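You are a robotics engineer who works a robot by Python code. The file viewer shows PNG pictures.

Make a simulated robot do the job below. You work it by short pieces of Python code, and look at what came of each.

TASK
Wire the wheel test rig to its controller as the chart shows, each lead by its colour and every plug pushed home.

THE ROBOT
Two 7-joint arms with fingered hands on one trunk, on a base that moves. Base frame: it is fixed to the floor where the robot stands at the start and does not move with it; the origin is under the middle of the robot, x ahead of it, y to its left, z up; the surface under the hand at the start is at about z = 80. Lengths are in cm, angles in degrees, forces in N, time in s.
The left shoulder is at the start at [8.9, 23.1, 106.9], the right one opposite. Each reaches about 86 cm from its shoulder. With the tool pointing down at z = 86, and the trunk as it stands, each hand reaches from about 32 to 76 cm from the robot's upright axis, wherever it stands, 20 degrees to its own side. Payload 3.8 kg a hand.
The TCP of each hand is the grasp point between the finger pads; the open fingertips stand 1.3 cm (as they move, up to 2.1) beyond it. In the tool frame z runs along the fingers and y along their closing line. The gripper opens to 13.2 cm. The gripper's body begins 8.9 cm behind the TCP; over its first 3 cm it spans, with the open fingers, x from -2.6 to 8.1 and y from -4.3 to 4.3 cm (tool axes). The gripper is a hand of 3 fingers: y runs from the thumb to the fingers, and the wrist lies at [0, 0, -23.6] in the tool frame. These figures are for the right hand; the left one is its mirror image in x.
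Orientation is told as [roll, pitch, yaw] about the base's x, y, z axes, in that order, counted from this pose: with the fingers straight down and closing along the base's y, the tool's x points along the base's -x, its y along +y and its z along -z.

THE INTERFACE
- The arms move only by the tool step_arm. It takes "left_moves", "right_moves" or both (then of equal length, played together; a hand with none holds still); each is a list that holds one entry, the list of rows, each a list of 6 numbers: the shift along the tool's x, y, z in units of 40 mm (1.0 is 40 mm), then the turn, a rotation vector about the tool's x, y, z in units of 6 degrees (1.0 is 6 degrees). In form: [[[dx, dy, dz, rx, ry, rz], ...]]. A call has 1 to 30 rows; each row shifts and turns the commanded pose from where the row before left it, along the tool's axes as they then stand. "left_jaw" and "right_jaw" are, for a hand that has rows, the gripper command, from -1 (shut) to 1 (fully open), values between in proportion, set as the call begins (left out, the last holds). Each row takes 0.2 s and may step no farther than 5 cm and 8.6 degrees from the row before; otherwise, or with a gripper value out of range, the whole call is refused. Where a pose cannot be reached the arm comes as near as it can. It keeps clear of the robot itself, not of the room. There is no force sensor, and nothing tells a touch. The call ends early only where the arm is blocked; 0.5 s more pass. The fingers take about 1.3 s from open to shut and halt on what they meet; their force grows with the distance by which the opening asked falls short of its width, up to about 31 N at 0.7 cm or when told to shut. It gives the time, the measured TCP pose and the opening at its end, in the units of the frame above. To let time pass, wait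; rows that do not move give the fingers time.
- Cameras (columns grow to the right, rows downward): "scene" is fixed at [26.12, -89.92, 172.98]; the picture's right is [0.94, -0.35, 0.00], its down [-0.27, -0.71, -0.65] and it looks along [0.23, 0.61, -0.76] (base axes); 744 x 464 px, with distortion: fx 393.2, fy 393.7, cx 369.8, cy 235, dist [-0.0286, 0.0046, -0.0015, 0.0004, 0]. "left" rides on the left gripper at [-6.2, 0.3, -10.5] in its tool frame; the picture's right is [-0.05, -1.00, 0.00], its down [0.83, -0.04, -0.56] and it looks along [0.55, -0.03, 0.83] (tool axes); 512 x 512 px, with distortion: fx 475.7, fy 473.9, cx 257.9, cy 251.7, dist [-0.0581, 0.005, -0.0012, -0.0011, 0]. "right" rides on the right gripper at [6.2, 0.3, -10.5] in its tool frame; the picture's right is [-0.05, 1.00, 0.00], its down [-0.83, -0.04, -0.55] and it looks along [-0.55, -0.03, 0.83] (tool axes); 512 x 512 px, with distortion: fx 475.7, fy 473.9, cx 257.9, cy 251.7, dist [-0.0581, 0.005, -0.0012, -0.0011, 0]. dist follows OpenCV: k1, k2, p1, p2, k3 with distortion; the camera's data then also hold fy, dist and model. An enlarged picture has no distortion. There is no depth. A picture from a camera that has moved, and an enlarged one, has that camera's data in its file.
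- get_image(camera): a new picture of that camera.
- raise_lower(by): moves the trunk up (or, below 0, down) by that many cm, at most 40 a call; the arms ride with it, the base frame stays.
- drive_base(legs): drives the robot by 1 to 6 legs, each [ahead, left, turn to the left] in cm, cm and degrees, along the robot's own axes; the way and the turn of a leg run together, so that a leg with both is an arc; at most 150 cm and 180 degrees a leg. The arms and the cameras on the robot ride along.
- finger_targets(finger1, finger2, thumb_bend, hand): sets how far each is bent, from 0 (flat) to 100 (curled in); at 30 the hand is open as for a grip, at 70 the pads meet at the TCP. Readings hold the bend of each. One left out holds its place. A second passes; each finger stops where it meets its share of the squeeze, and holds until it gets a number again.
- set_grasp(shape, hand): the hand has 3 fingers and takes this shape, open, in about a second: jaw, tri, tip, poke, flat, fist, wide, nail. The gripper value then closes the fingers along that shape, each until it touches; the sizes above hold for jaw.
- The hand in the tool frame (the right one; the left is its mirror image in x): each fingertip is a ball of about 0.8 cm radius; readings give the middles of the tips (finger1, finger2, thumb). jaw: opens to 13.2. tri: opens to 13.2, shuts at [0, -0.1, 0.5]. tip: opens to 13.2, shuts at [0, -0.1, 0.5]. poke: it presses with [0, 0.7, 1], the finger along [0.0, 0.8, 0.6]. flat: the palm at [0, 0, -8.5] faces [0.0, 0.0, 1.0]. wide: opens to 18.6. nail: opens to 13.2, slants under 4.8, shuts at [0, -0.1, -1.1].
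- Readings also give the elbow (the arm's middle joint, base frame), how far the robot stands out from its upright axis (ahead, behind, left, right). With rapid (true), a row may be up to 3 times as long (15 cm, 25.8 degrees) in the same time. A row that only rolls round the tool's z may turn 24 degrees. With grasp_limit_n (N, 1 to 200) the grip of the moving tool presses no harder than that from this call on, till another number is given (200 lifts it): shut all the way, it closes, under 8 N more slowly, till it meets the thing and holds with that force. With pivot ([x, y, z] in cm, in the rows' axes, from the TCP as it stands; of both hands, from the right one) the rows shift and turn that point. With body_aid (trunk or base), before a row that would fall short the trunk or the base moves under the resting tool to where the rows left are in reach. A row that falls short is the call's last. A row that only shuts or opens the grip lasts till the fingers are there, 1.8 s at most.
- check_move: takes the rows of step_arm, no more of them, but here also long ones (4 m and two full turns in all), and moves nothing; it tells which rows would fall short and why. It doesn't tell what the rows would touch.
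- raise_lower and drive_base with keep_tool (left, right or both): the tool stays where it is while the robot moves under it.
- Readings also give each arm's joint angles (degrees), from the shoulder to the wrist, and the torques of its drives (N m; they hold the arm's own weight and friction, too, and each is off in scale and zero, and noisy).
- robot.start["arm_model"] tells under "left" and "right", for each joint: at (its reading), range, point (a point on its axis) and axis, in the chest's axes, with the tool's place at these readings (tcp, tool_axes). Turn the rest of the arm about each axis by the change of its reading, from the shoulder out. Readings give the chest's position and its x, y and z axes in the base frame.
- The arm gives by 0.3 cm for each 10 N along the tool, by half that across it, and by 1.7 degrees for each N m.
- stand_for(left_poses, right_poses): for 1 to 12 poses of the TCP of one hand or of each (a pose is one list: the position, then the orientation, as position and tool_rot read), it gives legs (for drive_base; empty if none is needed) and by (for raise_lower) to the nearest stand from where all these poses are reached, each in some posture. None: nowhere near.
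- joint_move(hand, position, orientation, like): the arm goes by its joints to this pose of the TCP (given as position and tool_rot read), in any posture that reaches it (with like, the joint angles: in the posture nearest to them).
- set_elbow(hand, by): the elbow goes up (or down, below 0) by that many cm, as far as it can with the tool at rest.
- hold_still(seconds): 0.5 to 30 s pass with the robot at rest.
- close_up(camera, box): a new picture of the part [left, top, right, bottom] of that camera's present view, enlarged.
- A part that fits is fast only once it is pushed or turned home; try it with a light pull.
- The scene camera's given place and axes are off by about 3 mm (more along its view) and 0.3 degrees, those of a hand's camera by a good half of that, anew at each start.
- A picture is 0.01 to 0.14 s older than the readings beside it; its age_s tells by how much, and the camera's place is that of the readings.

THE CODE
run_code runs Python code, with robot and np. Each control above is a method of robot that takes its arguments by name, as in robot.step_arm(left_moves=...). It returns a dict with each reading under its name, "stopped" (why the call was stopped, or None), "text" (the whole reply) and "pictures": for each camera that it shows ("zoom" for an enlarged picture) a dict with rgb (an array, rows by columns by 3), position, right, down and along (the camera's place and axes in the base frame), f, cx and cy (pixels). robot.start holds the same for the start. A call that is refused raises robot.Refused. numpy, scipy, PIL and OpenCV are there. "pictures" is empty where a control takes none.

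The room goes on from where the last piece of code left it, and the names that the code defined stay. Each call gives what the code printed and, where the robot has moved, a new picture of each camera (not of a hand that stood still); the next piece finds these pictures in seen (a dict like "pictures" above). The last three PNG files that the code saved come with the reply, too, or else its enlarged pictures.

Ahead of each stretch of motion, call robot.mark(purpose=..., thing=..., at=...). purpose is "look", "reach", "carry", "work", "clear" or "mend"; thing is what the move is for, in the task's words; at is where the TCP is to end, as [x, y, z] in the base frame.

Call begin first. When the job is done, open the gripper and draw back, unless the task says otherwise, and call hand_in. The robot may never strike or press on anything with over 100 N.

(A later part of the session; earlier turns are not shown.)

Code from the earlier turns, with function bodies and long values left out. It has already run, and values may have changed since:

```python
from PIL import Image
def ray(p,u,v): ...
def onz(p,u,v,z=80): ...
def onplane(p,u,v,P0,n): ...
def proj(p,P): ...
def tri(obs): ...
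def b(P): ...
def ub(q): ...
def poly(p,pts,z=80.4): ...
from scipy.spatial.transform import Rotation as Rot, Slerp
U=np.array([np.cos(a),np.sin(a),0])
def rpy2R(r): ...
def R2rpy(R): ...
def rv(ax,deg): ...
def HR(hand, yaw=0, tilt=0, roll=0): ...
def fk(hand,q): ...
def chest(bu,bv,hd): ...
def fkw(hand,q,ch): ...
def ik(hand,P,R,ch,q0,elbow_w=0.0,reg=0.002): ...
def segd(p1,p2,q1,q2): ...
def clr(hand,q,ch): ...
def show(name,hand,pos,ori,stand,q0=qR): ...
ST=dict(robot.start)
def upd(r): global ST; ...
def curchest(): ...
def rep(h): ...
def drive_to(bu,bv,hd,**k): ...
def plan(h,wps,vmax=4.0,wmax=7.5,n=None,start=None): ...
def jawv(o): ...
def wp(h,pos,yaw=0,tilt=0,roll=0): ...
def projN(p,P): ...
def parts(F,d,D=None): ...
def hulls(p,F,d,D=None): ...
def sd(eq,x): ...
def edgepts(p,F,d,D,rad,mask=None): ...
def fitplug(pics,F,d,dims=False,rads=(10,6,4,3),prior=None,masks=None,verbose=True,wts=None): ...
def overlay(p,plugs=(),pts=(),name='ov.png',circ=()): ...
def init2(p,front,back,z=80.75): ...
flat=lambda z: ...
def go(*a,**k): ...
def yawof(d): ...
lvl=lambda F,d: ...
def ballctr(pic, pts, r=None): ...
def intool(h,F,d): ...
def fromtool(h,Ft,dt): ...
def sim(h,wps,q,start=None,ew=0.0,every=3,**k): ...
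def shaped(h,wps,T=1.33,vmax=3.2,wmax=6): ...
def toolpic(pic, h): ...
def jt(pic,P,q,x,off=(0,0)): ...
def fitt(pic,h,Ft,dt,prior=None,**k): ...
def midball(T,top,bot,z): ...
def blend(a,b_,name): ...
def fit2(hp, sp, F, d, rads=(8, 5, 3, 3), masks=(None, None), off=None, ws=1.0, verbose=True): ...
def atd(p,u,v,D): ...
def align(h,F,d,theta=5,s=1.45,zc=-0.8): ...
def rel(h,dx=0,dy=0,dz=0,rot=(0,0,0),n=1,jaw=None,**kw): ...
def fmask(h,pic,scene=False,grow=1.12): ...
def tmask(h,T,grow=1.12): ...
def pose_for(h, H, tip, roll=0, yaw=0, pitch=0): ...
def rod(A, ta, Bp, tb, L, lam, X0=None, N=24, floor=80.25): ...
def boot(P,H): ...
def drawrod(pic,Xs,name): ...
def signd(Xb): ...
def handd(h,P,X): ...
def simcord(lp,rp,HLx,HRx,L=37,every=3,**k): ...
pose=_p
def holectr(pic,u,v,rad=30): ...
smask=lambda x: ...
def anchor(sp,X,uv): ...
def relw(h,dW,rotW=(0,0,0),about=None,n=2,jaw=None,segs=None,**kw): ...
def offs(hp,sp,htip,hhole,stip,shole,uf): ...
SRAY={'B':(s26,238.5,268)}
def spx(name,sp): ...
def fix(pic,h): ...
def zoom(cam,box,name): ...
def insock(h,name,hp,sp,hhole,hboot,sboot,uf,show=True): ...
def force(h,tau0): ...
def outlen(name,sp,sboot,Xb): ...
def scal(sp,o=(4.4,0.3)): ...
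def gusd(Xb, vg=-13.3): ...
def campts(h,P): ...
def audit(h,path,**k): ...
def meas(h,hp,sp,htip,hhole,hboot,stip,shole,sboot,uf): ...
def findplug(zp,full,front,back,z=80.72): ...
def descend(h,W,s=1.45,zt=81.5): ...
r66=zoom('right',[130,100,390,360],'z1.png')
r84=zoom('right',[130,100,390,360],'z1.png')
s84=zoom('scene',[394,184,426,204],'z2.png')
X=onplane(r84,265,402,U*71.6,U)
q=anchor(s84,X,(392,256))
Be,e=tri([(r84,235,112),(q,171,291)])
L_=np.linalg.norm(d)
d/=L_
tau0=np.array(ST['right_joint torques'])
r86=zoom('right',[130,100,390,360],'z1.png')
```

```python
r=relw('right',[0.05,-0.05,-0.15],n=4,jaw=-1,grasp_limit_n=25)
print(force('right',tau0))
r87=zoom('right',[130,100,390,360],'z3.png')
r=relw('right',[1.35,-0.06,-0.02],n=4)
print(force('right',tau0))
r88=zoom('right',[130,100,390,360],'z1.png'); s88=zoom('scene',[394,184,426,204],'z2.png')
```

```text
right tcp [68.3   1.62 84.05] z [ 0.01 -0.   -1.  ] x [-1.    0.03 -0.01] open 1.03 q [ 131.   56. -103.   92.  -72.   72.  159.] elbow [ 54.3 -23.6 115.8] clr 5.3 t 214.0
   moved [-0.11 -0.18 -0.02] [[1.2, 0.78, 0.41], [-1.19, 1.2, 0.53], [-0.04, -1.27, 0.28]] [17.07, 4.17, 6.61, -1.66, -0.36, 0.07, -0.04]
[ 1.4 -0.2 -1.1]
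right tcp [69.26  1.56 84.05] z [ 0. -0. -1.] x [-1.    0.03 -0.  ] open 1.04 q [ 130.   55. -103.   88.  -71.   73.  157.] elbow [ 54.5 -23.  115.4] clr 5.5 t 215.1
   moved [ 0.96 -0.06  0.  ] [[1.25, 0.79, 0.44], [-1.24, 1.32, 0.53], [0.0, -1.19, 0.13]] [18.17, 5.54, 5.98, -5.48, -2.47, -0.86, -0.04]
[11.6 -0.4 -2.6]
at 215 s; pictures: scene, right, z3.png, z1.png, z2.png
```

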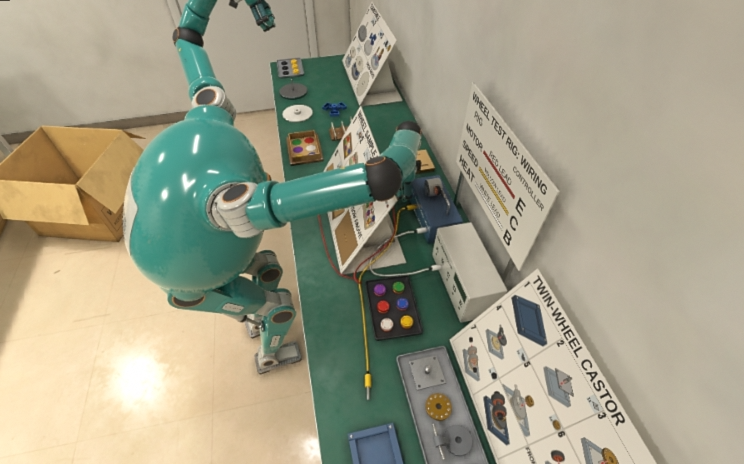

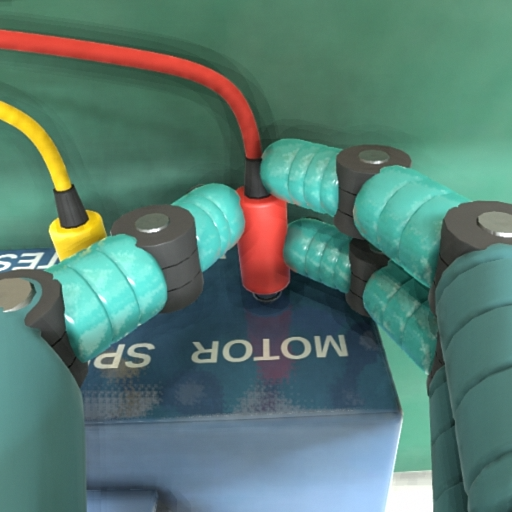

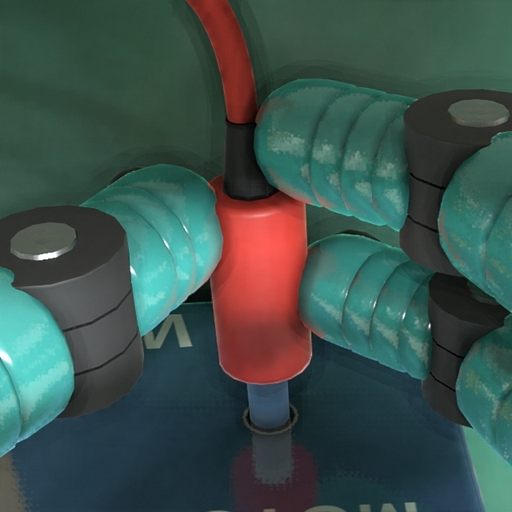

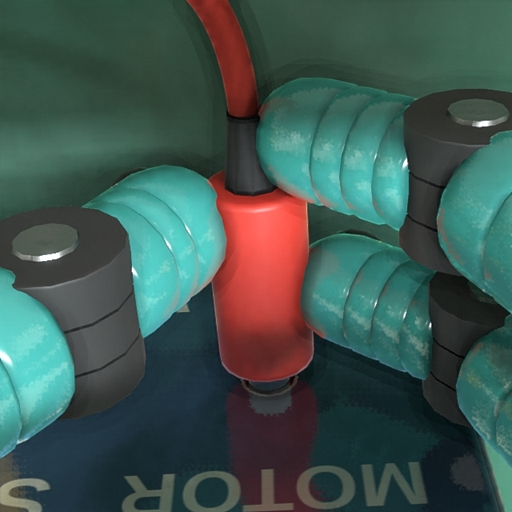

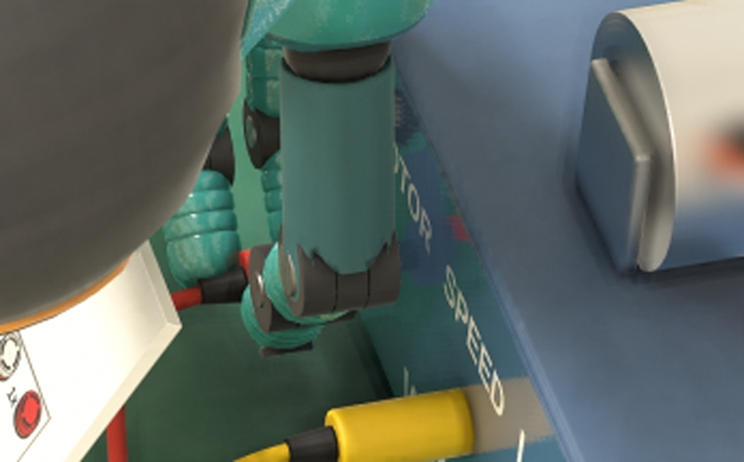

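```python
outlen('MOTOR',s88,(201,293),[71.6,1.65,83.85])
r=relw('right',[0.85,0.02,0.04],n=3)
print(force('right',tau0))
r89=zoom('right',[130,100,390,360],'z1.png'); s89=zoom('scene',[394,184,426,204],'z2.png')
```

```text
MOTOR out 0.43 side res 0.10
right tcp [69.6   1.71 83.97] z [-0. -0. -1.] x [-1.    0.03  0.  ] open 1.04 q [ 130.   55. -103.   86.  -71.   74.  156.] elbow [ 54.6 -22.8 115.1] clr 5.7 t 216.3
   moved [ 0.34  0.14 -0.08] [[1.25, 0.79, 0.44], [-1.21, 1.13, 0.54], [-0.04, -1.19, 0.27]] [19.18, 7.33, 6.3, -7.1, -3.47, -1.72, -0.08]
[17.2  0.2 -2.2]
at 216 s; pictures: scene, right, z1.png, z2.png
```

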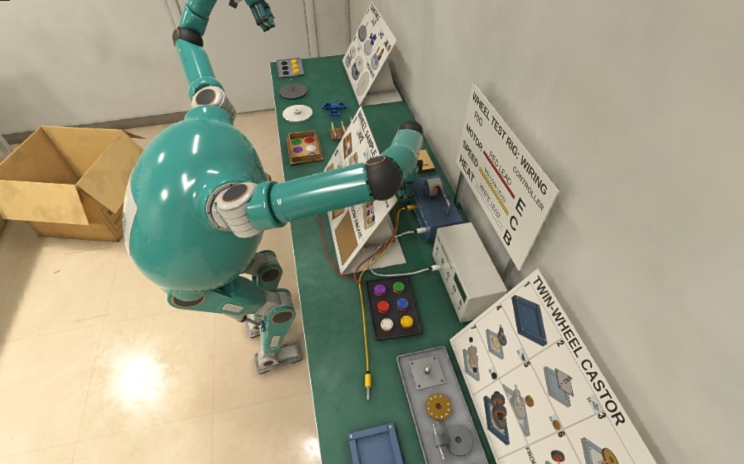

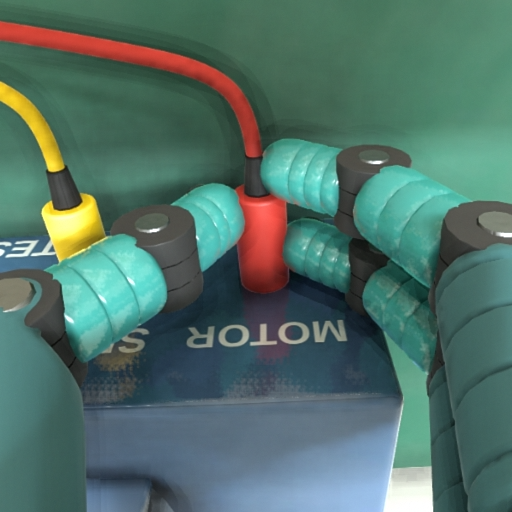

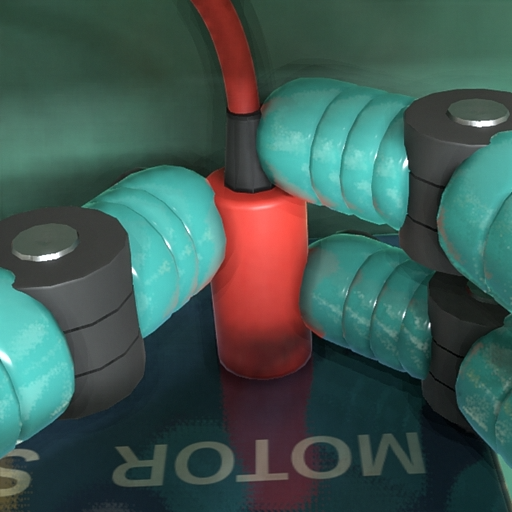

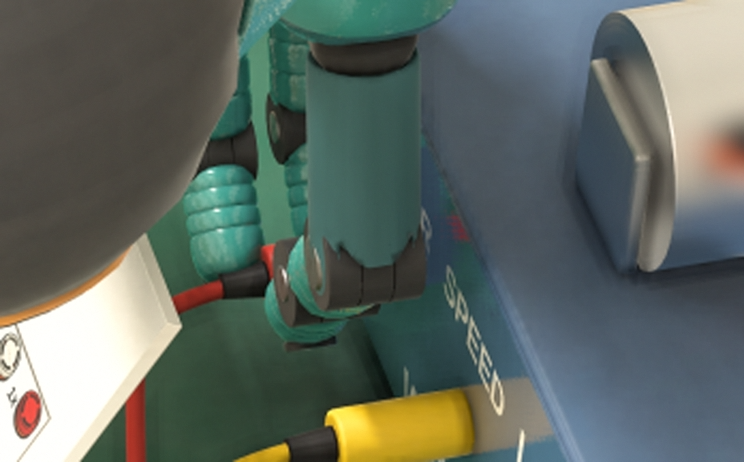

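```python
outlen('MOTOR',s89,(222,288),[71.6,1.65,83.85])
r=relw('right',[0.2,0,0.0],n=1)
print(force('right',tau0))
s90=zoom('scene',[394,184,426,204],'z1.png')
r=relw('right',[-1.36,0,0.0],n=4)
print(force('right',tau0))
r91=zoom('right',[130,100,390,360],'z2.png'); s91=zoom('scene',[394,184,426,204],'z3.png')
```

```text
MOTOR out -0.04 side res 0.07
right tcp [69.65  1.71 83.98] z [-0.   -0.01 -1.  ] x [-1.    0.03  0.  ] open 1.03 q [ 130.   55. -103.   86.  -71.   74.  155.] elbow [ 54.9 -22.5 115.1] clr 5.7 t 216.8
   moved [0.05 0.01 0.01] [[1.25, 0.79, 0.44], [-1.21, 1.13, 0.54], [-0.04, -1.19, 0.27]] [21.14, 7.18, 6.88, -8.64, -4.19, -2.1, -0.08]
[20.6  0.7 -0.3]
right tcp [69.55  1.6  84.13] z [ 0.01 -0.   -1.  ] x [-1.    0.03 -0.01] open 1.03 q [ 130.   56. -103.   88.  -72.   73.  157.] elbow [ 54.6 -23.1 115.7] clr 5.6 t 217.8
   moved [-0.11 -0.11  0.15] [[1.25, 0.79, 0.44], [-1.21, 1.32, 0.44], [-0.07, -1.18, 0.16]] [16.51, 3.63, 5.49, -0.29, 0.37, 0.69, 0.02]
[-2.6 -1.4 -1.5]
at 218 s; pictures: scene, z1.png, z2.png, z3.png
```

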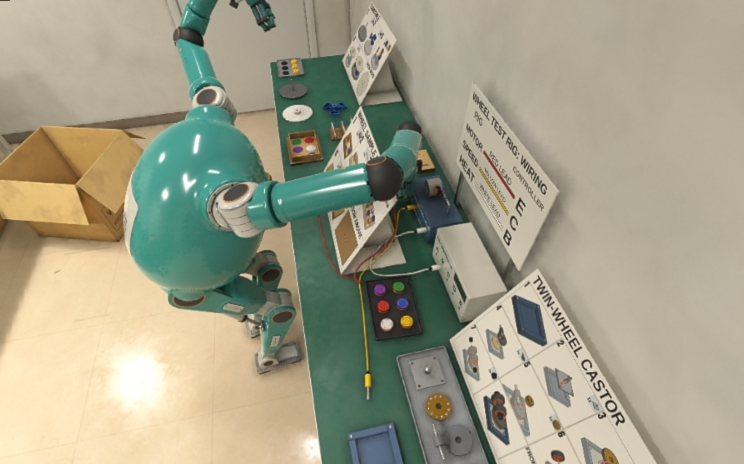

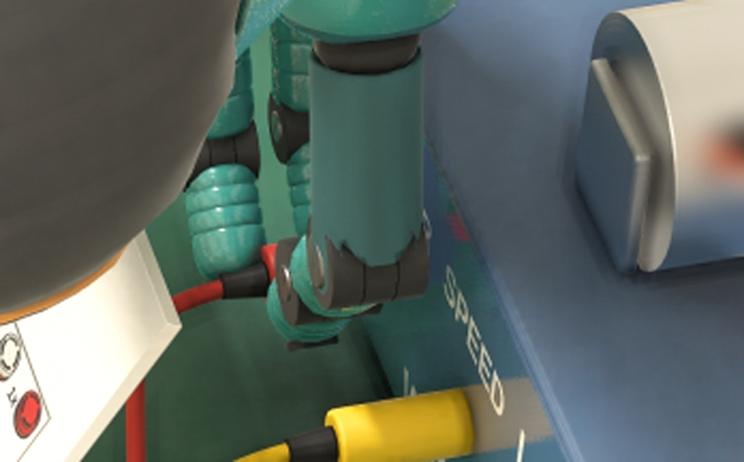

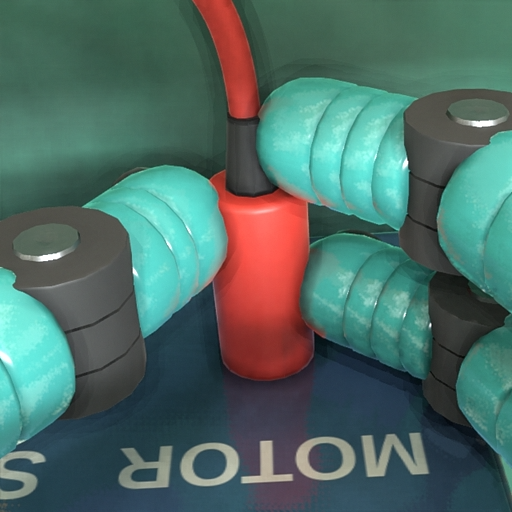

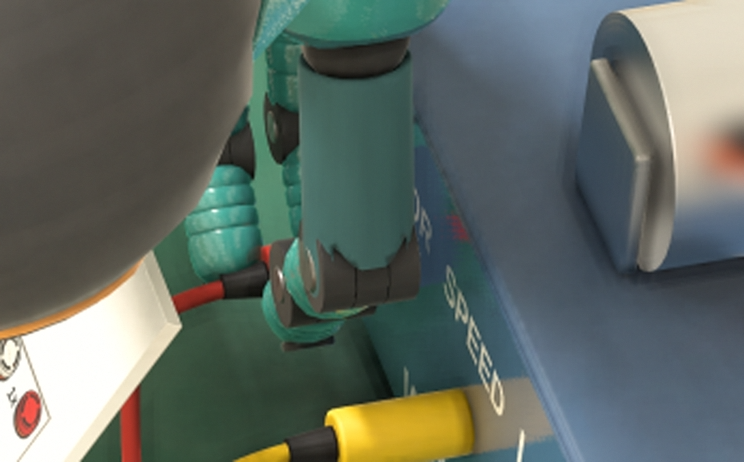

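```python
s92=zoom('scene',[340,362,396,404],'z1.png')
s93=zoom('scene',[310,235,410,305],'z2.png')
print(s92['f'],s92['cx'],s92['cy'])
```

```text
4260.8 391.8 -1381.0
at 218 s; pictures: z1.png, z2.png
```

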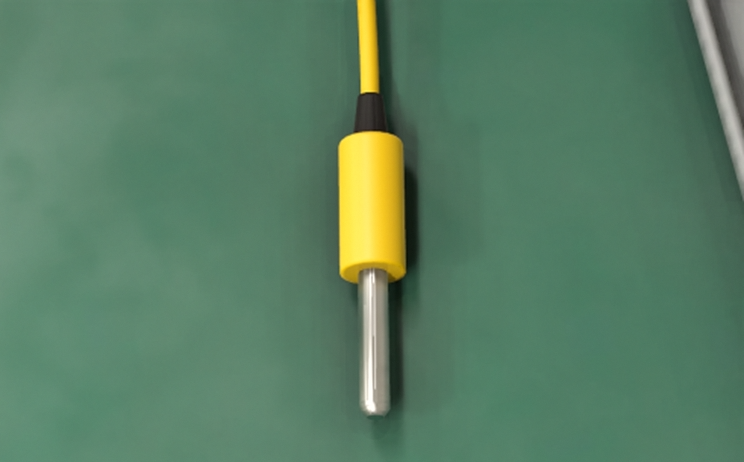

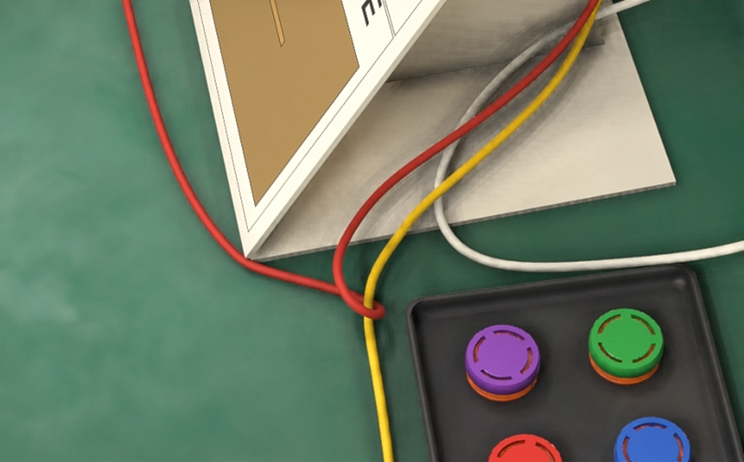

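```python
q=scal(s92)
F=onz(q,373,270,80.72);Rr=onz(q,371,140,80.72);d=(F-Rr);print(b(F),np.linalg.norm(d));d/=np.linalg.norm(d);print(yawof(d));WY=(F,d)
g=b(F-1.45*d);yw=yawof(d);print(g)
pathD=[wp('right',[69.4,1.65,87.5],0,0),wp('right',[69.1,0.8,90.2],28,0),wp('right',[67.8,-3.5,92.3],56,0),wp('right',[66.8,-18,93.5],60,0),wp('right',[63.5,-30.5,95.5],28,0),wp('right',[55,-42,95],-25,0),wp('right',[g[0]+1.5,g[1]+2.5,90],yw+15,0),wp('right',[g[0],g[1],85],yw,0)]
audit('right',pathD)
rows,tr=plan('right',pathD,start=pose('right'));print(len(rows))
print(robot.check_move(right_moves=[rows[:30]])['text'])
```

```text
[ 43.91 -54.13  80.72] 2.80935520109728
-102.37859710947272
[ 44.22 -52.71  80.72]
0 [69.5  1.6 85.8] e0.0 [ 132.   56. -102.   88.  -71.   75.  156.] clr 6.7 cam-sign 4.8 cam-gus 9.4
1 [69.4  1.6 87.8] e0.0 [ 133.   57. -101.   88.  -69.   77.  152.] clr 8.1 cam-sign 3.7 cam-gus 10.0
2 [69.3  1.5 88.8] e0.0 [ 134.   57. -100.   88.  -69.   79.  145.] clr 8.7 cam-sign 3.0 cam-gus 11.2
3 [69.2  1.3 89.4] e0.0 [134.  58. -99.  88. -69.  80. 137.] clr 9.0 cam-sign 2.7 cam-gus 11.9
4 [69.2  1.  89.9] e0.0 [134.  58. -98.  88. -69.  81. 130.] clr 9.2 cam-sign 2.5 cam-gus 11.0
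5 [69.   0.6 90.5] e0.0 [134.  59. -97.  89. -69.  82. 123.] clr 9.2 cam-sign 2.4 cam-gus 10.2
6 [68.7 -0.2 91.1] e0.0 [134.  61. -96.  90. -69.  83. 115.] clr 8.9 cam-sign 2.2 cam-gus 9.4
7 [68.3 -1.4 91.7] e0.0 [134.  63. -96.  92. -70.  83. 108.] clr 8.5 cam-sign 2.1 cam-gus 8.6
8 [67.9 -2.9 92.1] e0.0 [134.  66. -95.  94. -70.  84. 100.] clr 8.1 cam-sign 2.1 cam-gus 7.2
9 [67.6 -5.1 92.5] e0.0 [134.  70. -95.  96. -70.  85.  96.] clr 7.8 cam-sign 1.9 cam-gus 6.1
10 [67.4 -9.1 92.9] e0.0 [134.  76. -95.  99. -70.  86.  91.] clr 7.6 cam-sign 1.7 cam-gus 6.0
11 [ 67.2 -13.7  93.1] e0.0 [133.  82. -95. 100. -71.  87.  85.] clr 7.4 cam-sign 1.5 cam-gus 8.0
12 [ 66.8 -17.8  93.5] e0.0 [133.  88. -95. 101. -71.  88.  79.] clr 7.0 cam-sign 2.9 cam-gus 10.7
13 [ 66.3 -21.1  94. ] e0.0 [133.  93. -96. 102. -72.  90.  82.] clr 6.5 cam-sign 3.6 cam-gus 12.5
14 [ 65.6 -24.2  94.6] e0.0 [134.  97. -96. 102. -72.  91.  86.] clr 6.5 cam-sign 5.6 cam-gus 14.4
15 [ 64.8 -27.1  95.1] e0.0 [134. 101. -96. 102. -72.  93.  90.] clr 7.7 cam-sign 7.8 cam-gus 16.2
16 [ 63.9 -29.6  95.5] e0.0 [135. 105. -96. 102. -73.  95.  94.] clr 9.3 cam-sign 9.8 cam-gus 17.7
17 [ 62.9 -31.7  95.5] e0.0 [135. 108. -96. 102. -73.  95.  98.] clr 10.9 cam-sign 11.3 cam-gus 18.9
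18 [ 61.8 -33.6  95.5] e0.0 [135. 111. -96. 103. -74.  96. 103.] clr 12.6 cam-sign 12.7 cam-gus 19.9
19 [ 60.6 -35.4  95.4] e0.0 [135. 114. -96. 104. -75.  97. 108.] clr 14.2 cam-sign 14.0 cam-gus 20.9
20 [ 59.4 -37.   95.4] e0.0 [135. 117. -96. 104. -75.  98. 114.] clr 15.8 cam-sign 15.2 cam-gus 21.9
21 [ 58.2 -38.5  95.3] e0.0 [134. 120. -95. 105. -76.  99. 119.] clr 17.4 cam-sign 16.3 cam-gus 22.4
22 [ 56.9 -40.   95.2] e0.0 [134. 123. -95. 106. -76.  99. 124.] clr 19.0 cam-sign 17.2 cam-gus 22.7
23 [ 55.7 -41.3  95.1] e0.0 [134. 126. -95. 106. -77. 100. 129.] clr 20.5 cam-sign 18.0 cam-gus 23.1
24 [ 54.5 -42.5  94.9] e0.0 [133. 128. -94. 107. -77. 100. 135.] clr 21.9 cam-sign 18.6 cam-gus 23.4
25 [ 53.4 -43.6  94.7] e0.0 [133. 131. -94. 107. -77. 101. 140.] clr 23.3 cam-sign 19.1 cam-gus 23.6
26 [ 52.2 -44.6  94.4] e0.0 [132. 133. -94. 108. -78. 101. 146.] clr 24.6 cam-sign 19.6 cam-gus 23.9
27 [ 51.  -45.5  94. ] e0.0 [132. 135. -94. 108. -78. 100. 151.] clr 25.8 cam-sign 20.0 cam-gus 24.2
28 [ 49.9 -46.4  93.4] e0.0 [131. 138. -94. 109. -79. 100. 157.] clr 27.1 cam-sign 20.3 cam-gus 24.7
29 [ 48.8 -47.2  92.8] e0.0 [130. 140. -95. 109. -79.  99. 162.] clr 28.3 cam-sign 20.6 cam-gus 25.2
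30 [ 47.7 -48.1  92. ] e0.0 [130. 142. -96. 110. -80.  98. 167.] clr 29.5 cam-sign 21.0 cam-gus 25.9
31 [ 46.7 -49.1  91.1] e0.0 [126. 144. -95. 110. -79.  95. 172.] clr 30.8 cam-sign 21.5 cam-gus 26.8
32 [ 45.8 -50.1  90.1] e0.0 [ 96. 145. -86. 109. -67.  77. 172.] clr 32.2 cam-sign 22.3 cam-gus 28.0
33 [ 45.  -51.3  88.2] e0.0 [ 79. 145. -84. 109. -58.  64. 172.] clr 33.6 cam-sign 23.1 cam-gus 29.1
34 [ 44.5 -52.3  86. ] e0.0 [ 69. 145. -84. 108. -52.  56. 172.] clr 34.6 cam-sign 23.8 cam-gus 30.1
35 [ 44.2 -52.7  85. ] e0.0 [ 65. 144. -85. 108. -49.  52. 172.] clr 35.2 cam-sign 24.3 cam-gus 30.6
36
every row is in reach
right fingertips at the last pose, as now bent (base frame): [[43.0, -51.5, 92.2], [44.2, -53.6, 92.2], [41.5, -53.3, 92.6]]
at 218 s; pictures: scene
```

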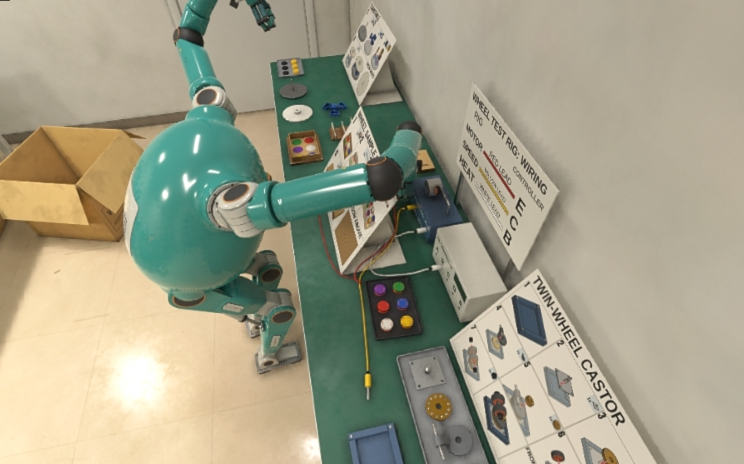

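```python
def coarse(h,path,n=30):
    rows,tr=plan(h,path,start=pose(h));idx=np.unique(np.linspace(0,len(tr)-1,min(n,len(tr))).round().astype(int));p,R=pose(h);out=[]
    for i in idx:
        pn,Rn=tr[i];out.append([float(x) for x in np.r_[R.T@(pn-p)/4,np.degrees(Rot.from_matrix(R.T@Rn).as_rotvec())/6]]);p,R=pn,Rn
    return robot.check_move(**{h+'_moves':[out]})['text']
print(coarse('right',pathD+[wp('right',[g[0],g[1],81.3],yw,0)]))
ch=curchest()
for q0 in([130,140,-95,109,-79,99,162],[65,144,-85,108,-49,52,172],[40,130,-60,108,-40,50,160],[0,120,-20,108,-30,50,160]):
    qq,e=ik('right',*wp('right',[g[0],g[1],81.3],yw,0),ch,np.array(q0,float),0,0.003);print(qq.round(),round(e,2),b(fkw('right',qq,ch)[2][3]).round())
```

```text
every row is in reach
right fingertips at the last pose, as now bent (base frame): [[38.5, -56.9, 80.8], [38.2, -59.4, 80.8], [36.3, -57.4, 81.1]]
[ 62. 140. -87. 108. -49.  46. 172.] 0.01 [ 24. -43. 124.]
[ 62. 140. -87. 108. -49.  46. 172.] 0.0 [ 24. -43. 124.]
[ 43. 141. -78. 108. -33.  39. 161.] 0.0 [ 27. -41. 126.]
[ 25. 144. -71. 108. -13.  35. 145.] 0.0 [ 31. -38. 128.]
at 218 s; pictures: scene
```

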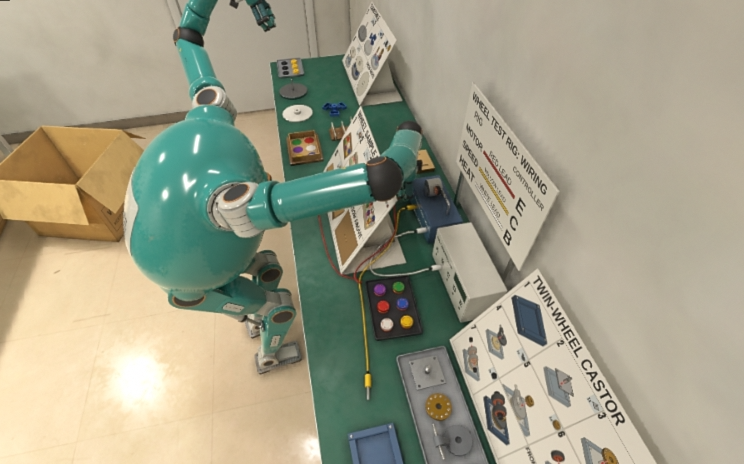

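```python
pathD=[wp('right',[69.45,1.65,87.5],0,0),wp('right',[69.6,1.3,92],24,0),wp('right',[69.3,-1,99],28,0),wp('right',[67.5,-14,100.5],10,0),wp('right',[62,-30,98],-25,0),wp('right',[53,-43,94],-65,0),wp('right',[g[0]+1.5,g[1]+2.2,89],yw+8,0),wp('right',[g[0],g[1],85],yw,0)]
rows,tr=plan('right',pathD,start=pose('right'));print(len(rows),[round(float(signd(campts('right',P))[0]),1) for P in tr])
t=coarse('right',pathD);print(t)
ch=curchest();qq=np.array(ST['right_joint angles']);cl=[]
for P in tr:
    qq,e=ik('right',*P,ch,qq,0,0.003);cl.append(round(float(clr('right',qq,ch)),1))
print(cl)
if 'every row' in t and min(signd(campts('right',P))[0] for P in tr)>1.5 and min(cl)>5.3:
    robot.mark(purpose='clear',thing='red plug in MOTOR',at=ub([69.45,1.65,87.5]).tolist())
    r=relw('right',[0.12,0.05,0],n=3,jaw=jawv(2.3))
    if ST['right_opening']>2.0:
        robot.mark(purpose='reach',thing='yellow lead, free plug',at=ub([g[0],g[1],81.35]).tolist())
        r=go(right=pathD)
    s94=zoom('scene',[390,185,450,240],'z2.png')
    r94=zoom('right',[130,60,390,320],'z1.png')
```

```text
27 [4.8, 3.7, 2.9, 2.5, 1.9, 2.3, 4.0, 4.4, 4.6, 4.7, 4.6, 4.3, 4.0, 4.1, 5.4, 7.1, 9.0, 10.8, 12.6, 14.1, 15.7, 17.4, 19.1, 20.8, 22.5, 23.7, 24.3]
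every row is in reach
right fingertips at the last pose, as now bent (base frame): [[38.5, -56.9, 84.5], [38.2, -59.4, 84.5], [36.3, -57.4, 84.8]]
[6.7, 8.2, 9.1, 9.7, 9.8, 9.7, 9.5, 9.2, 8.7, 8.0, 7.2, 6.3, 5.4, 6.4, 8.5, 10.8, 13.3, 15.8, 18.4, 20.9, 23.3, 25.8, 28.2, 30.6, 32.8, 34.4, 35.2]
right tcp [69.58  1.69 84.11] z [ 0.01 -0.   -1.  ] x [-1.    0.04 -0.01] open 2.25 q [ 130.   56. -103.   88.  -72.   73.  157.] elbow [ 54.6 -23.1 115.7] clr 5.6 t 219.3
   moved [ 0.04  0.1  -0.02] [[1.26, 1.91, 0.46], [-1.17, 2.06, 0.47], [0.01, -2.07, 0.41]] [17.1, 2.96, 6.77, -1.55, 0.05, 0.22, -0.05]
right tcp [ 44.51 -52.76  85.1 ] z [-0.01 -0.   -1.  ] x [ 0.21  0.98 -0.  ] open 2.2 q [ 66. 144. -84. 107. -50.  54. 172.] elbow [ 21.7 -42.1 124.9] clr 35.1 t 225.4
   err [ 0.29 -0.05  0.1 ] [-0.11  0.43  0.28]
at 225 s; pictures: scene, right, z2.png, z1.png
```

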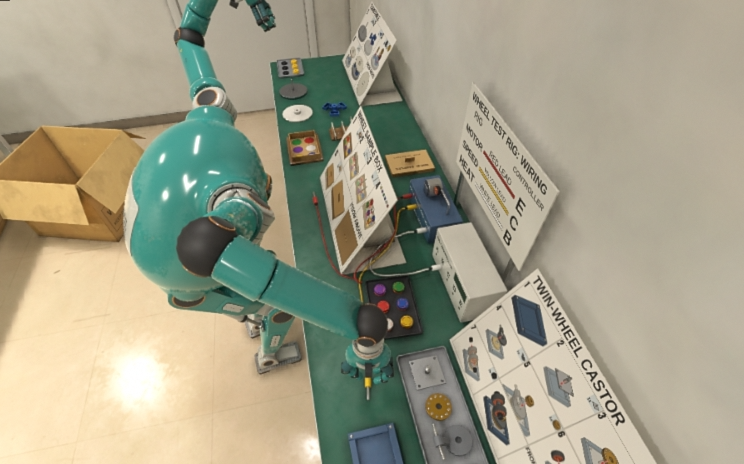

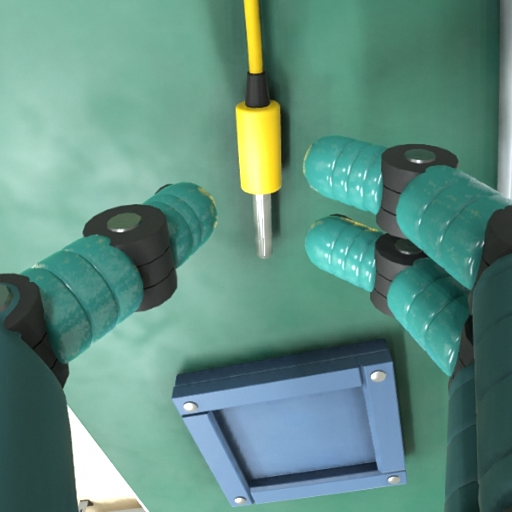

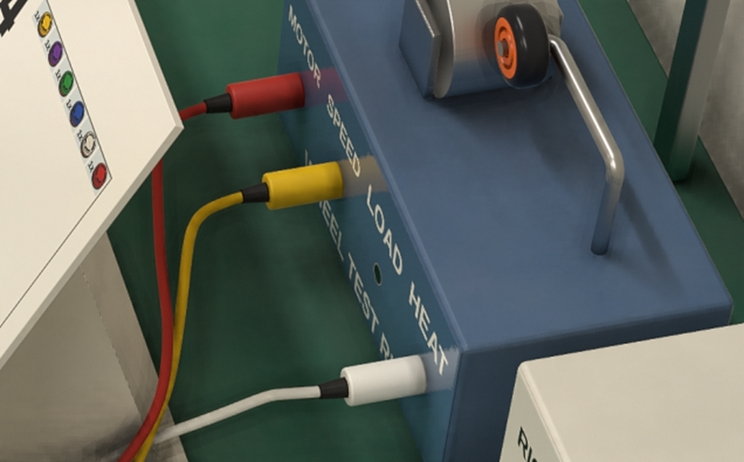

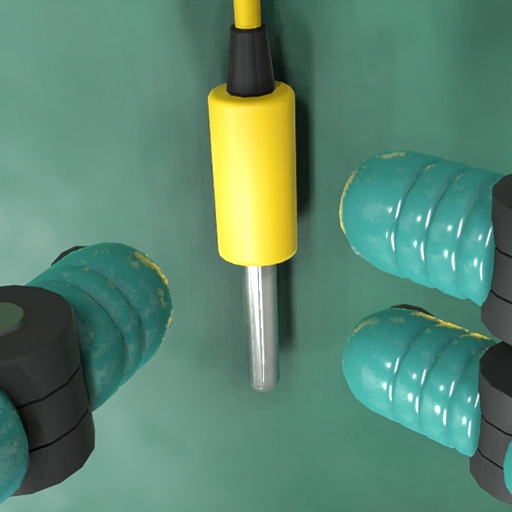

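```python
fp=fix(seen['right'],'right')
W=findplug(r94,fp,(261,189),(258,104))
print(b(W[0]),yawof(W[1]),intool('right',*W))
r=descend('right',W,s=1.55,zt=82.0)
tau0=np.array(ST['right_joint torques'])
r95=zoom('right',[130,100,390,360],'z1.png')
W=fitplug([r95],*W,prior=flat(80.72),rads=(14,8,4,3)); Wl=fitplug([r95],*W,prior=lvl,rads=(3,3))
print(intool('right',*W),intool('right',*Wl)); overlay(r95,[W],name='z1.png')
```

```text
F [ 44.19 -53.97  80.72] d [-0.21, -0.978, -0.001] yaw -102.1 pitch -0.0 med 0.80 n 97 
F [ 44.22 -53.8   81.01] d [-0.216, -0.976, -0.007] yaw -102.5 pitch -0.4 med 0.37 n 82 
[ 44.19 -53.97  80.72] -102.13199554765343 (array([-1.23, -0.03,  4.38]), array([-1., -0.,  0.]))
right tcp [ 44.54 -52.56  81.87] z [-0. -0. -1.] x [ 0.21  0.98 -0.  ] open 2.2 q [ 63. 141. -86. 108. -50.  48. 173.] elbow [ 23.1 -42.6 124.3] clr 34.9 t 226.5
   moved [ 0.02  0.2  -3.23] [[1.26, 1.91, 0.46], [-1.17, 2.06, 0.47], [0.01, -2.07, 0.41]] [-0.12, 11.19, 4.35, -2.19, -0.1, 0.1, 0.02]
F [ 44.25 -54.07  80.72] d [-0.21, -0.978, -0.001] yaw -102.1 pitch -0.0 med 0.66 n 83 
F [ 44.3  -53.87  80.99] d [-0.215, -0.976, -0.009] yaw -102.4 pitch -0.5 med 0.49 n 85 
(array([-1.54,  0.03,  1.15]), array([-1., -0.,  0.])) (array([-1.33,  0.04,  0.88]), array([-1.  , -0.01,  0.01]))
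at 227 s; pictures: scene, right, z1.png
```

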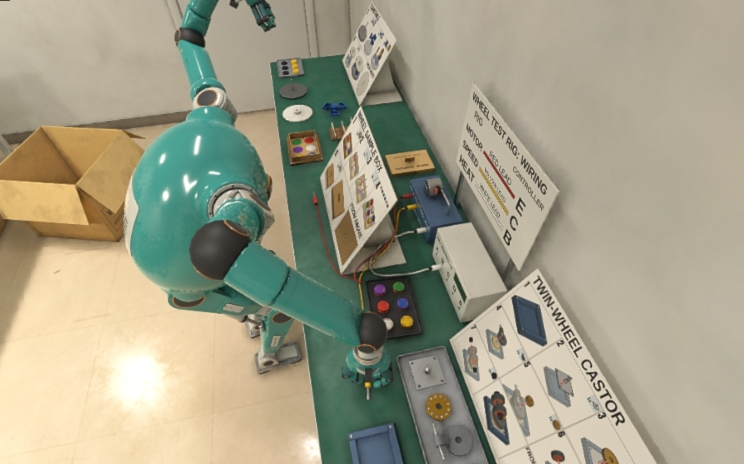

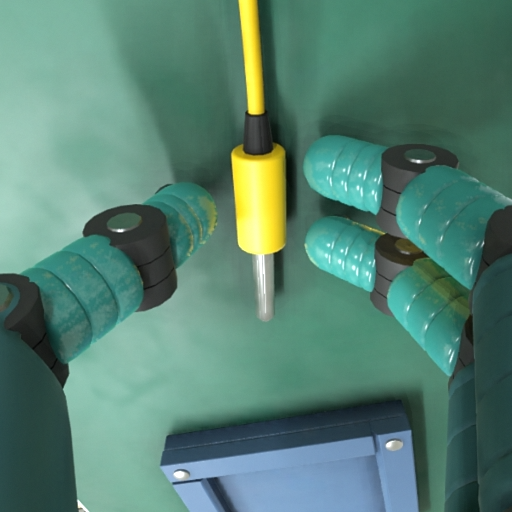

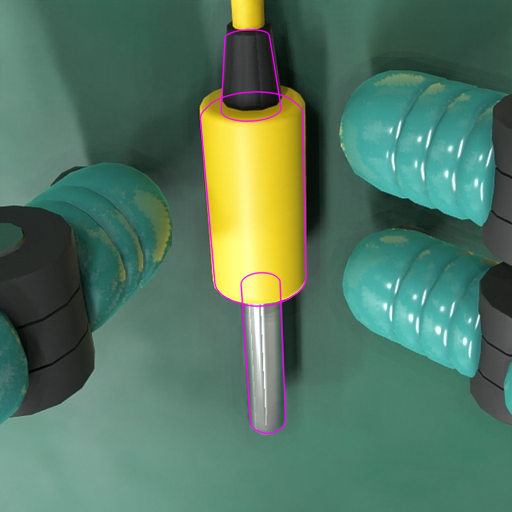

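```python
r=relw('right',[0.03,0.05,-0.7],n=2)
f=force('right',tau0);print(f)
r96=zoom('right',[130,100,390,360],'z2.png')
if ST['right_position'][2]<81.55 and f[2]<-1:
    r=rel('right',n=3,jaw=-1,grasp_limit_n=6)
    r=relw('right',[0,0,0.15],n=4)
    print(force('right',tau0))
r97=zoom('right',[130,100,390,360],'z1.png')
```

```text
right tcp [ 44.47 -52.53  81.42] z [-0. -0. -1.] x [ 0.21  0.98 -0.01] open 2.23 q [ 62. 140. -86. 108. -50.  46. 173.] elbow [ 23.9 -43.  124.2] clr 34.8 t 227.4
   moved [-0.06  0.03 -0.45] [[1.26, 1.91, 0.46], [-1.2, 1.95, 0.46], [0.01, -2.07, 0.41]] [0.35, 9.96, 3.16, -1.31, 0.01, 0.18, -0.07]
[-0.3  0.6 -3.5]
right tcp [ 44.49 -52.52  81.39] z [-0. -0. -1.] x [ 0.21  0.98 -0.01] open 1.19 q [ 61. 140. -85. 108. -50.  46. 173.] elbow [ 23.9 -43.  124.2] clr 34.7 t 228.4
right tcp [ 44.48 -52.49  81.39] z [-0.01 -0.   -1.  ] x [ 0.21  0.98 -0.01] open 1.13 q [ 54. 141. -82. 108. -44.  44. 169.] elbow [ 25.2 -41.9 125.2] clr 34.7 t 229.5
   moved [-0.01  0.03  0.  ] [[1.17, 1.29, 0.52], [-1.24, 1.18, 0.53], [-0.01, -1.42, 0.43]] [0.7, 11.81, 3.16, -2.04, -0.02, 0.13, -0.05]
[-0.5  0.   0.7]
at 229 s; pictures: scene, right, z2.png, z1.png
```

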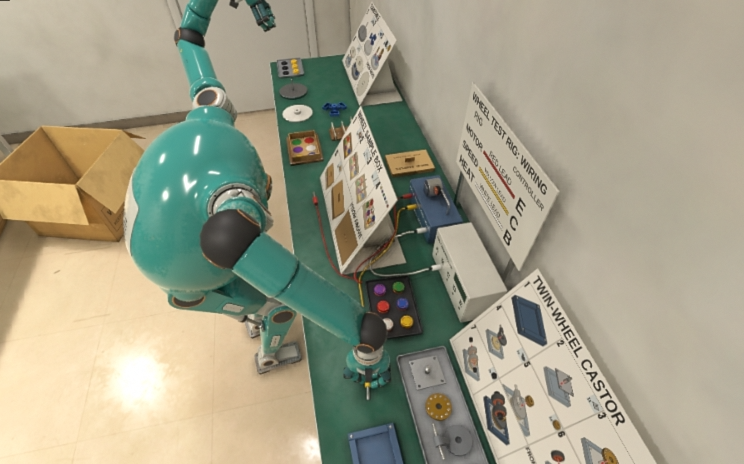

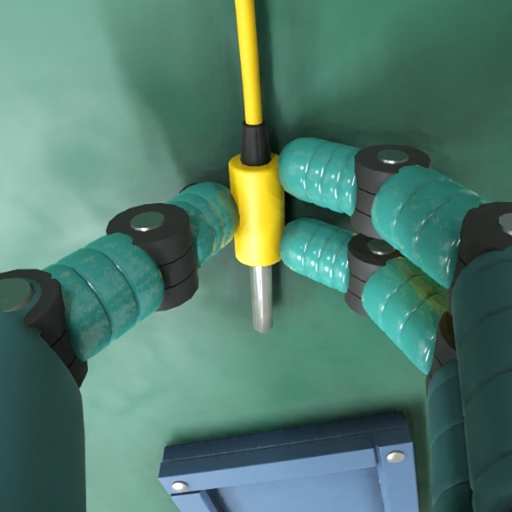

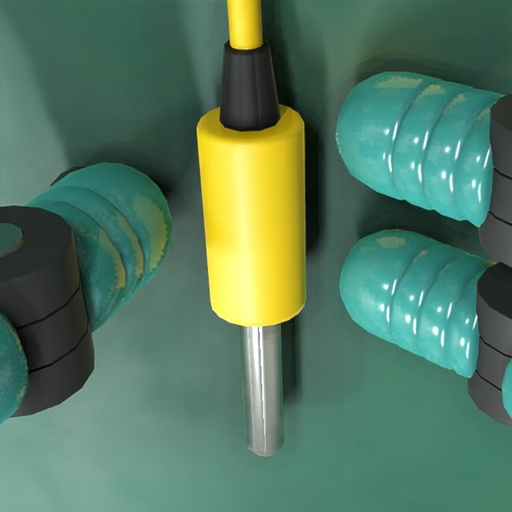

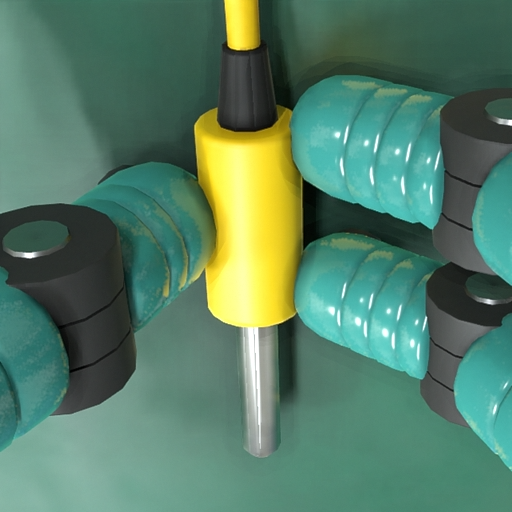

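```python
s97=zoom('scene',[428,258,478,312],'z1.png')
Hy=(np.array([-1.4,0.0,0.5]),np.array([-1.,0,0]))
Pc=pose_for('right',Hy,np.array([71.4,-31.8,83.6])+[-0.9,0,0],roll=6,pitch=1.0);print(b(Pc[0]))
pathE=[wp('right',[44.7,-52.2,85],-100,0),wp('right',[50,-47,92],-66,0),wp('right',[59,-37.5,93],-24,0,3),wp('right',[65,-32.4,89.5],-3,1,6),Pc]
audit('right',pathE);print(coarse('right',pathE))
```

```text
[ 66.17 -31.85  84.02]
0 [ 44.5 -52.4  82.9] e0.0 [ 54. 143. -81. 109. -43.  46. 167.] clr 34.6 cam-sign 23.6 cam-gus 30.2
1 [ 44.8 -52.1  85.3] e0.0 [ 56. 145. -79. 108. -42.  49. 165.] clr 34.4 cam-sign 23.5 cam-gus 30.0
2 [ 45.4 -51.4  87.5] e0.0 [ 57. 147. -77. 108. -43.  54. 160.] clr 33.5 cam-sign 23.0 cam-gus 29.3
3 [ 46.5 -50.4  89.3] e0.0 [ 62. 147. -74. 108. -46.  59. 158.] clr 32.1 cam-sign 22.2 cam-gus 28.2
4 [ 47.8 -49.2  90.7] e0.0 [ 63. 147. -70. 108. -47.  62. 154.] clr 30.5 cam-sign 21.2 cam-gus 26.9
5 [ 49.1 -47.9  91.7] e0.0 [ 63. 146. -67. 108. -48.  65. 151.] clr 28.7 cam-sign 20.2 cam-gus 25.7
6 [ 50.4 -46.6  92.1] e0.0 [ 64. 144. -64. 108. -49.  67. 147.] clr 27.1 cam-sign 19.3 cam-gus 24.6
7 [ 51.8 -45.1  92.4] e0.0 [ 65. 142. -61. 108. -51.  68. 144.] clr 25.4 cam-sign 18.4 cam-gus 23.6
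8 [ 53.2 -43.6  92.6] e0.0 [ 65. 140. -58. 108. -52.  70. 141.] clr 23.6 cam-sign 17.4 cam-gus 22.6
9 [ 54.7 -41.9  92.8] e0.0 [ 65. 137. -54. 107. -53.  71. 138.] clr 21.7 cam-sign 16.3 cam-gus 21.6
10 [ 56.3 -40.2  92.9] e0.0 [ 65. 134. -50. 107. -55.  73. 135.] clr 19.8 cam-sign 15.0 cam-gus 20.7
11 [ 57.9 -38.5  93. ] e0.0 [ 65. 129. -46. 105. -57.  76. 132.] clr 18.0 cam-sign 13.8 cam-gus 19.9
12 [ 59.7 -36.8  92.9] e0.0 [ 65. 124. -42. 104. -60.  79. 129.] clr 16.3 cam-sign 12.6 cam-gus 19.2
13 [ 62.  -34.8  92.1] e0.0 [ 66. 117. -38. 101. -64.  83. 127.] clr 14.7 cam-sign 11.0 cam-gus 18.3
14 [ 64.1 -33.   90.6] e0.0 [ 68. 109. -36.  99. -69.  86. 123.] clr 13.8 cam-sign 10.1 cam-gus 17.8
15 [ 65.4 -32.2  88.5] e0.0 [ 68. 105. -37.  98. -72.  85. 119.] clr 13.8 cam-sign 10.2 cam-gus 17.7
16 [ 66.  -31.9  85.6] e0.0 [ 67. 103. -38.  97. -74.  82. 118.] clr 14.1 cam-sign 10.3 cam-gus 17.6
17 [ 66.2 -31.9  84. ] e0.0 [ 66. 102. -39.  97. -75.  81. 117.] clr 14.2 cam-sign 10.5 cam-gus 17.7
every row is in reach
right fingertips at the last pose, as now bent (base frame): [[60.8, -38.4, 83.7], [63.2, -38.8, 83.8], [61.6, -41.2, 83.5]]
at 229 s; pictures: scene, z1.png
```

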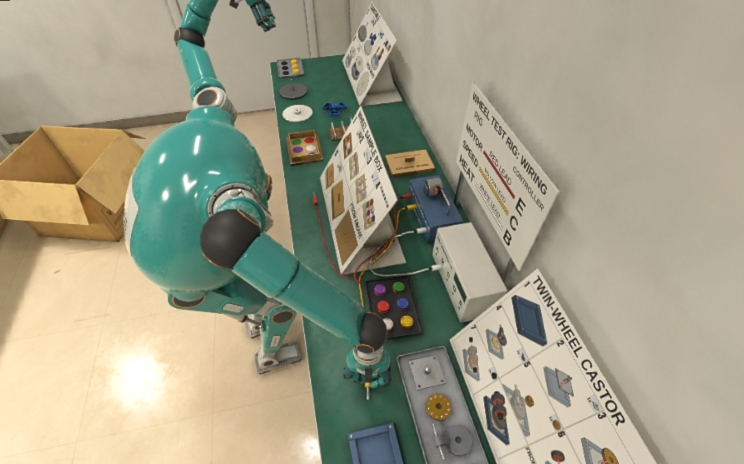

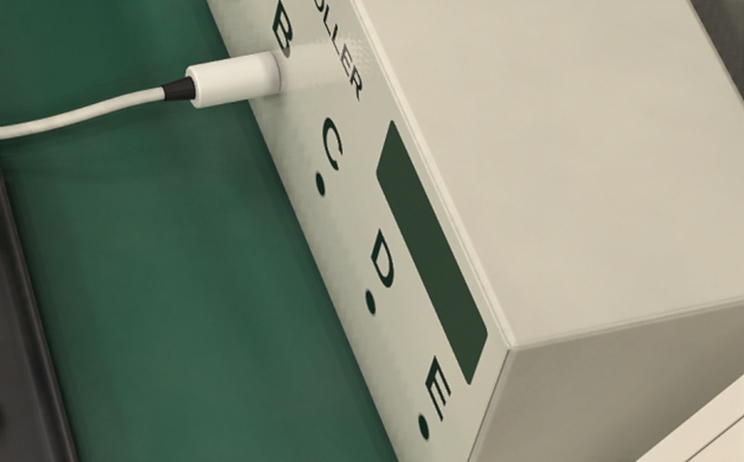

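```python
SRAY['C']=(s97,320,184);SRAY['E']=(s97,424,427)
robot.mark(purpose='carry',thing='yellow plug to C',at=Pc[0].tolist())
r=go(right=pathE,vmax=2.8)
tau0=np.array(ST['right_joint torques'])
r98=zoom('right',[130,120,390,380],'z1.png')
s98=zoom('scene',[426,272,458,292],'z2.png')
print(spx('C',s98))
s99=zoom('scene',[330,240,470,350],'z3.png')
```

```text
right tcp [ 66.2  -31.91  84.11] z [ 0.02  0.11 -0.99] x [-1.    0.01 -0.02] open 1.08 q [ 61. 101. -34.  96. -76.  82. 117.] elbow [ 38.2 -45.9 109.4] clr 14.5 t 233.6
   err [ 0.03 -0.06  0.09] [ 0.3  -0.1  -0.39]
[447.93 193.74]
at 234 s; pictures: scene, right, z1.png, z2.png, z3.png
```

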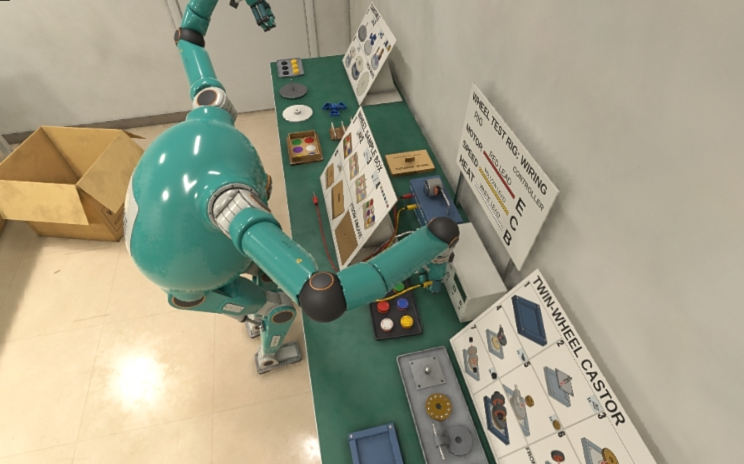

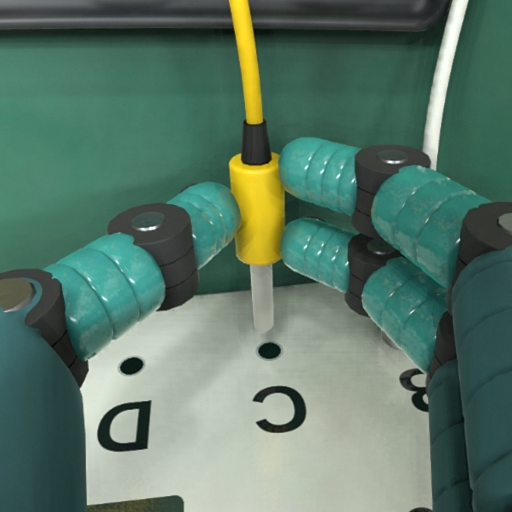

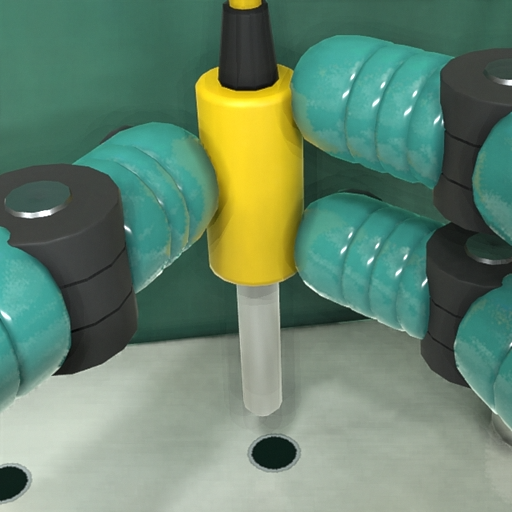

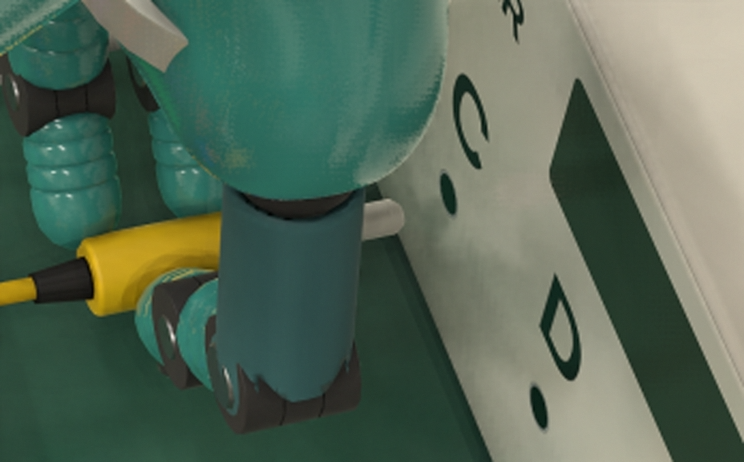

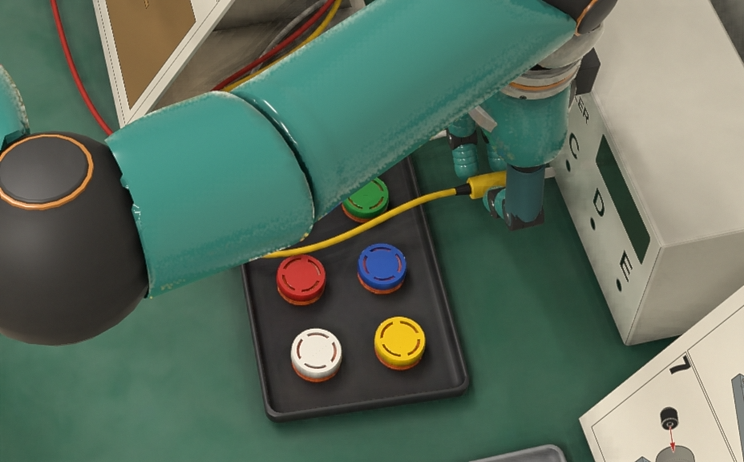

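```python
X,Tt,Wq,q=meas('right',r98,s98,(263,403),(274,453),(244,8),(400,215),(448,194),(33,290),71.4)
```

```text
scene off mrad [4.31 1.74]
hole [ 71.4  -31.75  83.64] hole-tip [0.92 0.09 0.25] [0.03, 0.03] [0.01, 0.01] len 6.80 yaw -0.6 pitch 0.2 tool (array([-1.34,  0.03,  0.77]), array([-1.  , -0.01,  0.01]))
at 234 s; pictures: z1.png, z2.png
```

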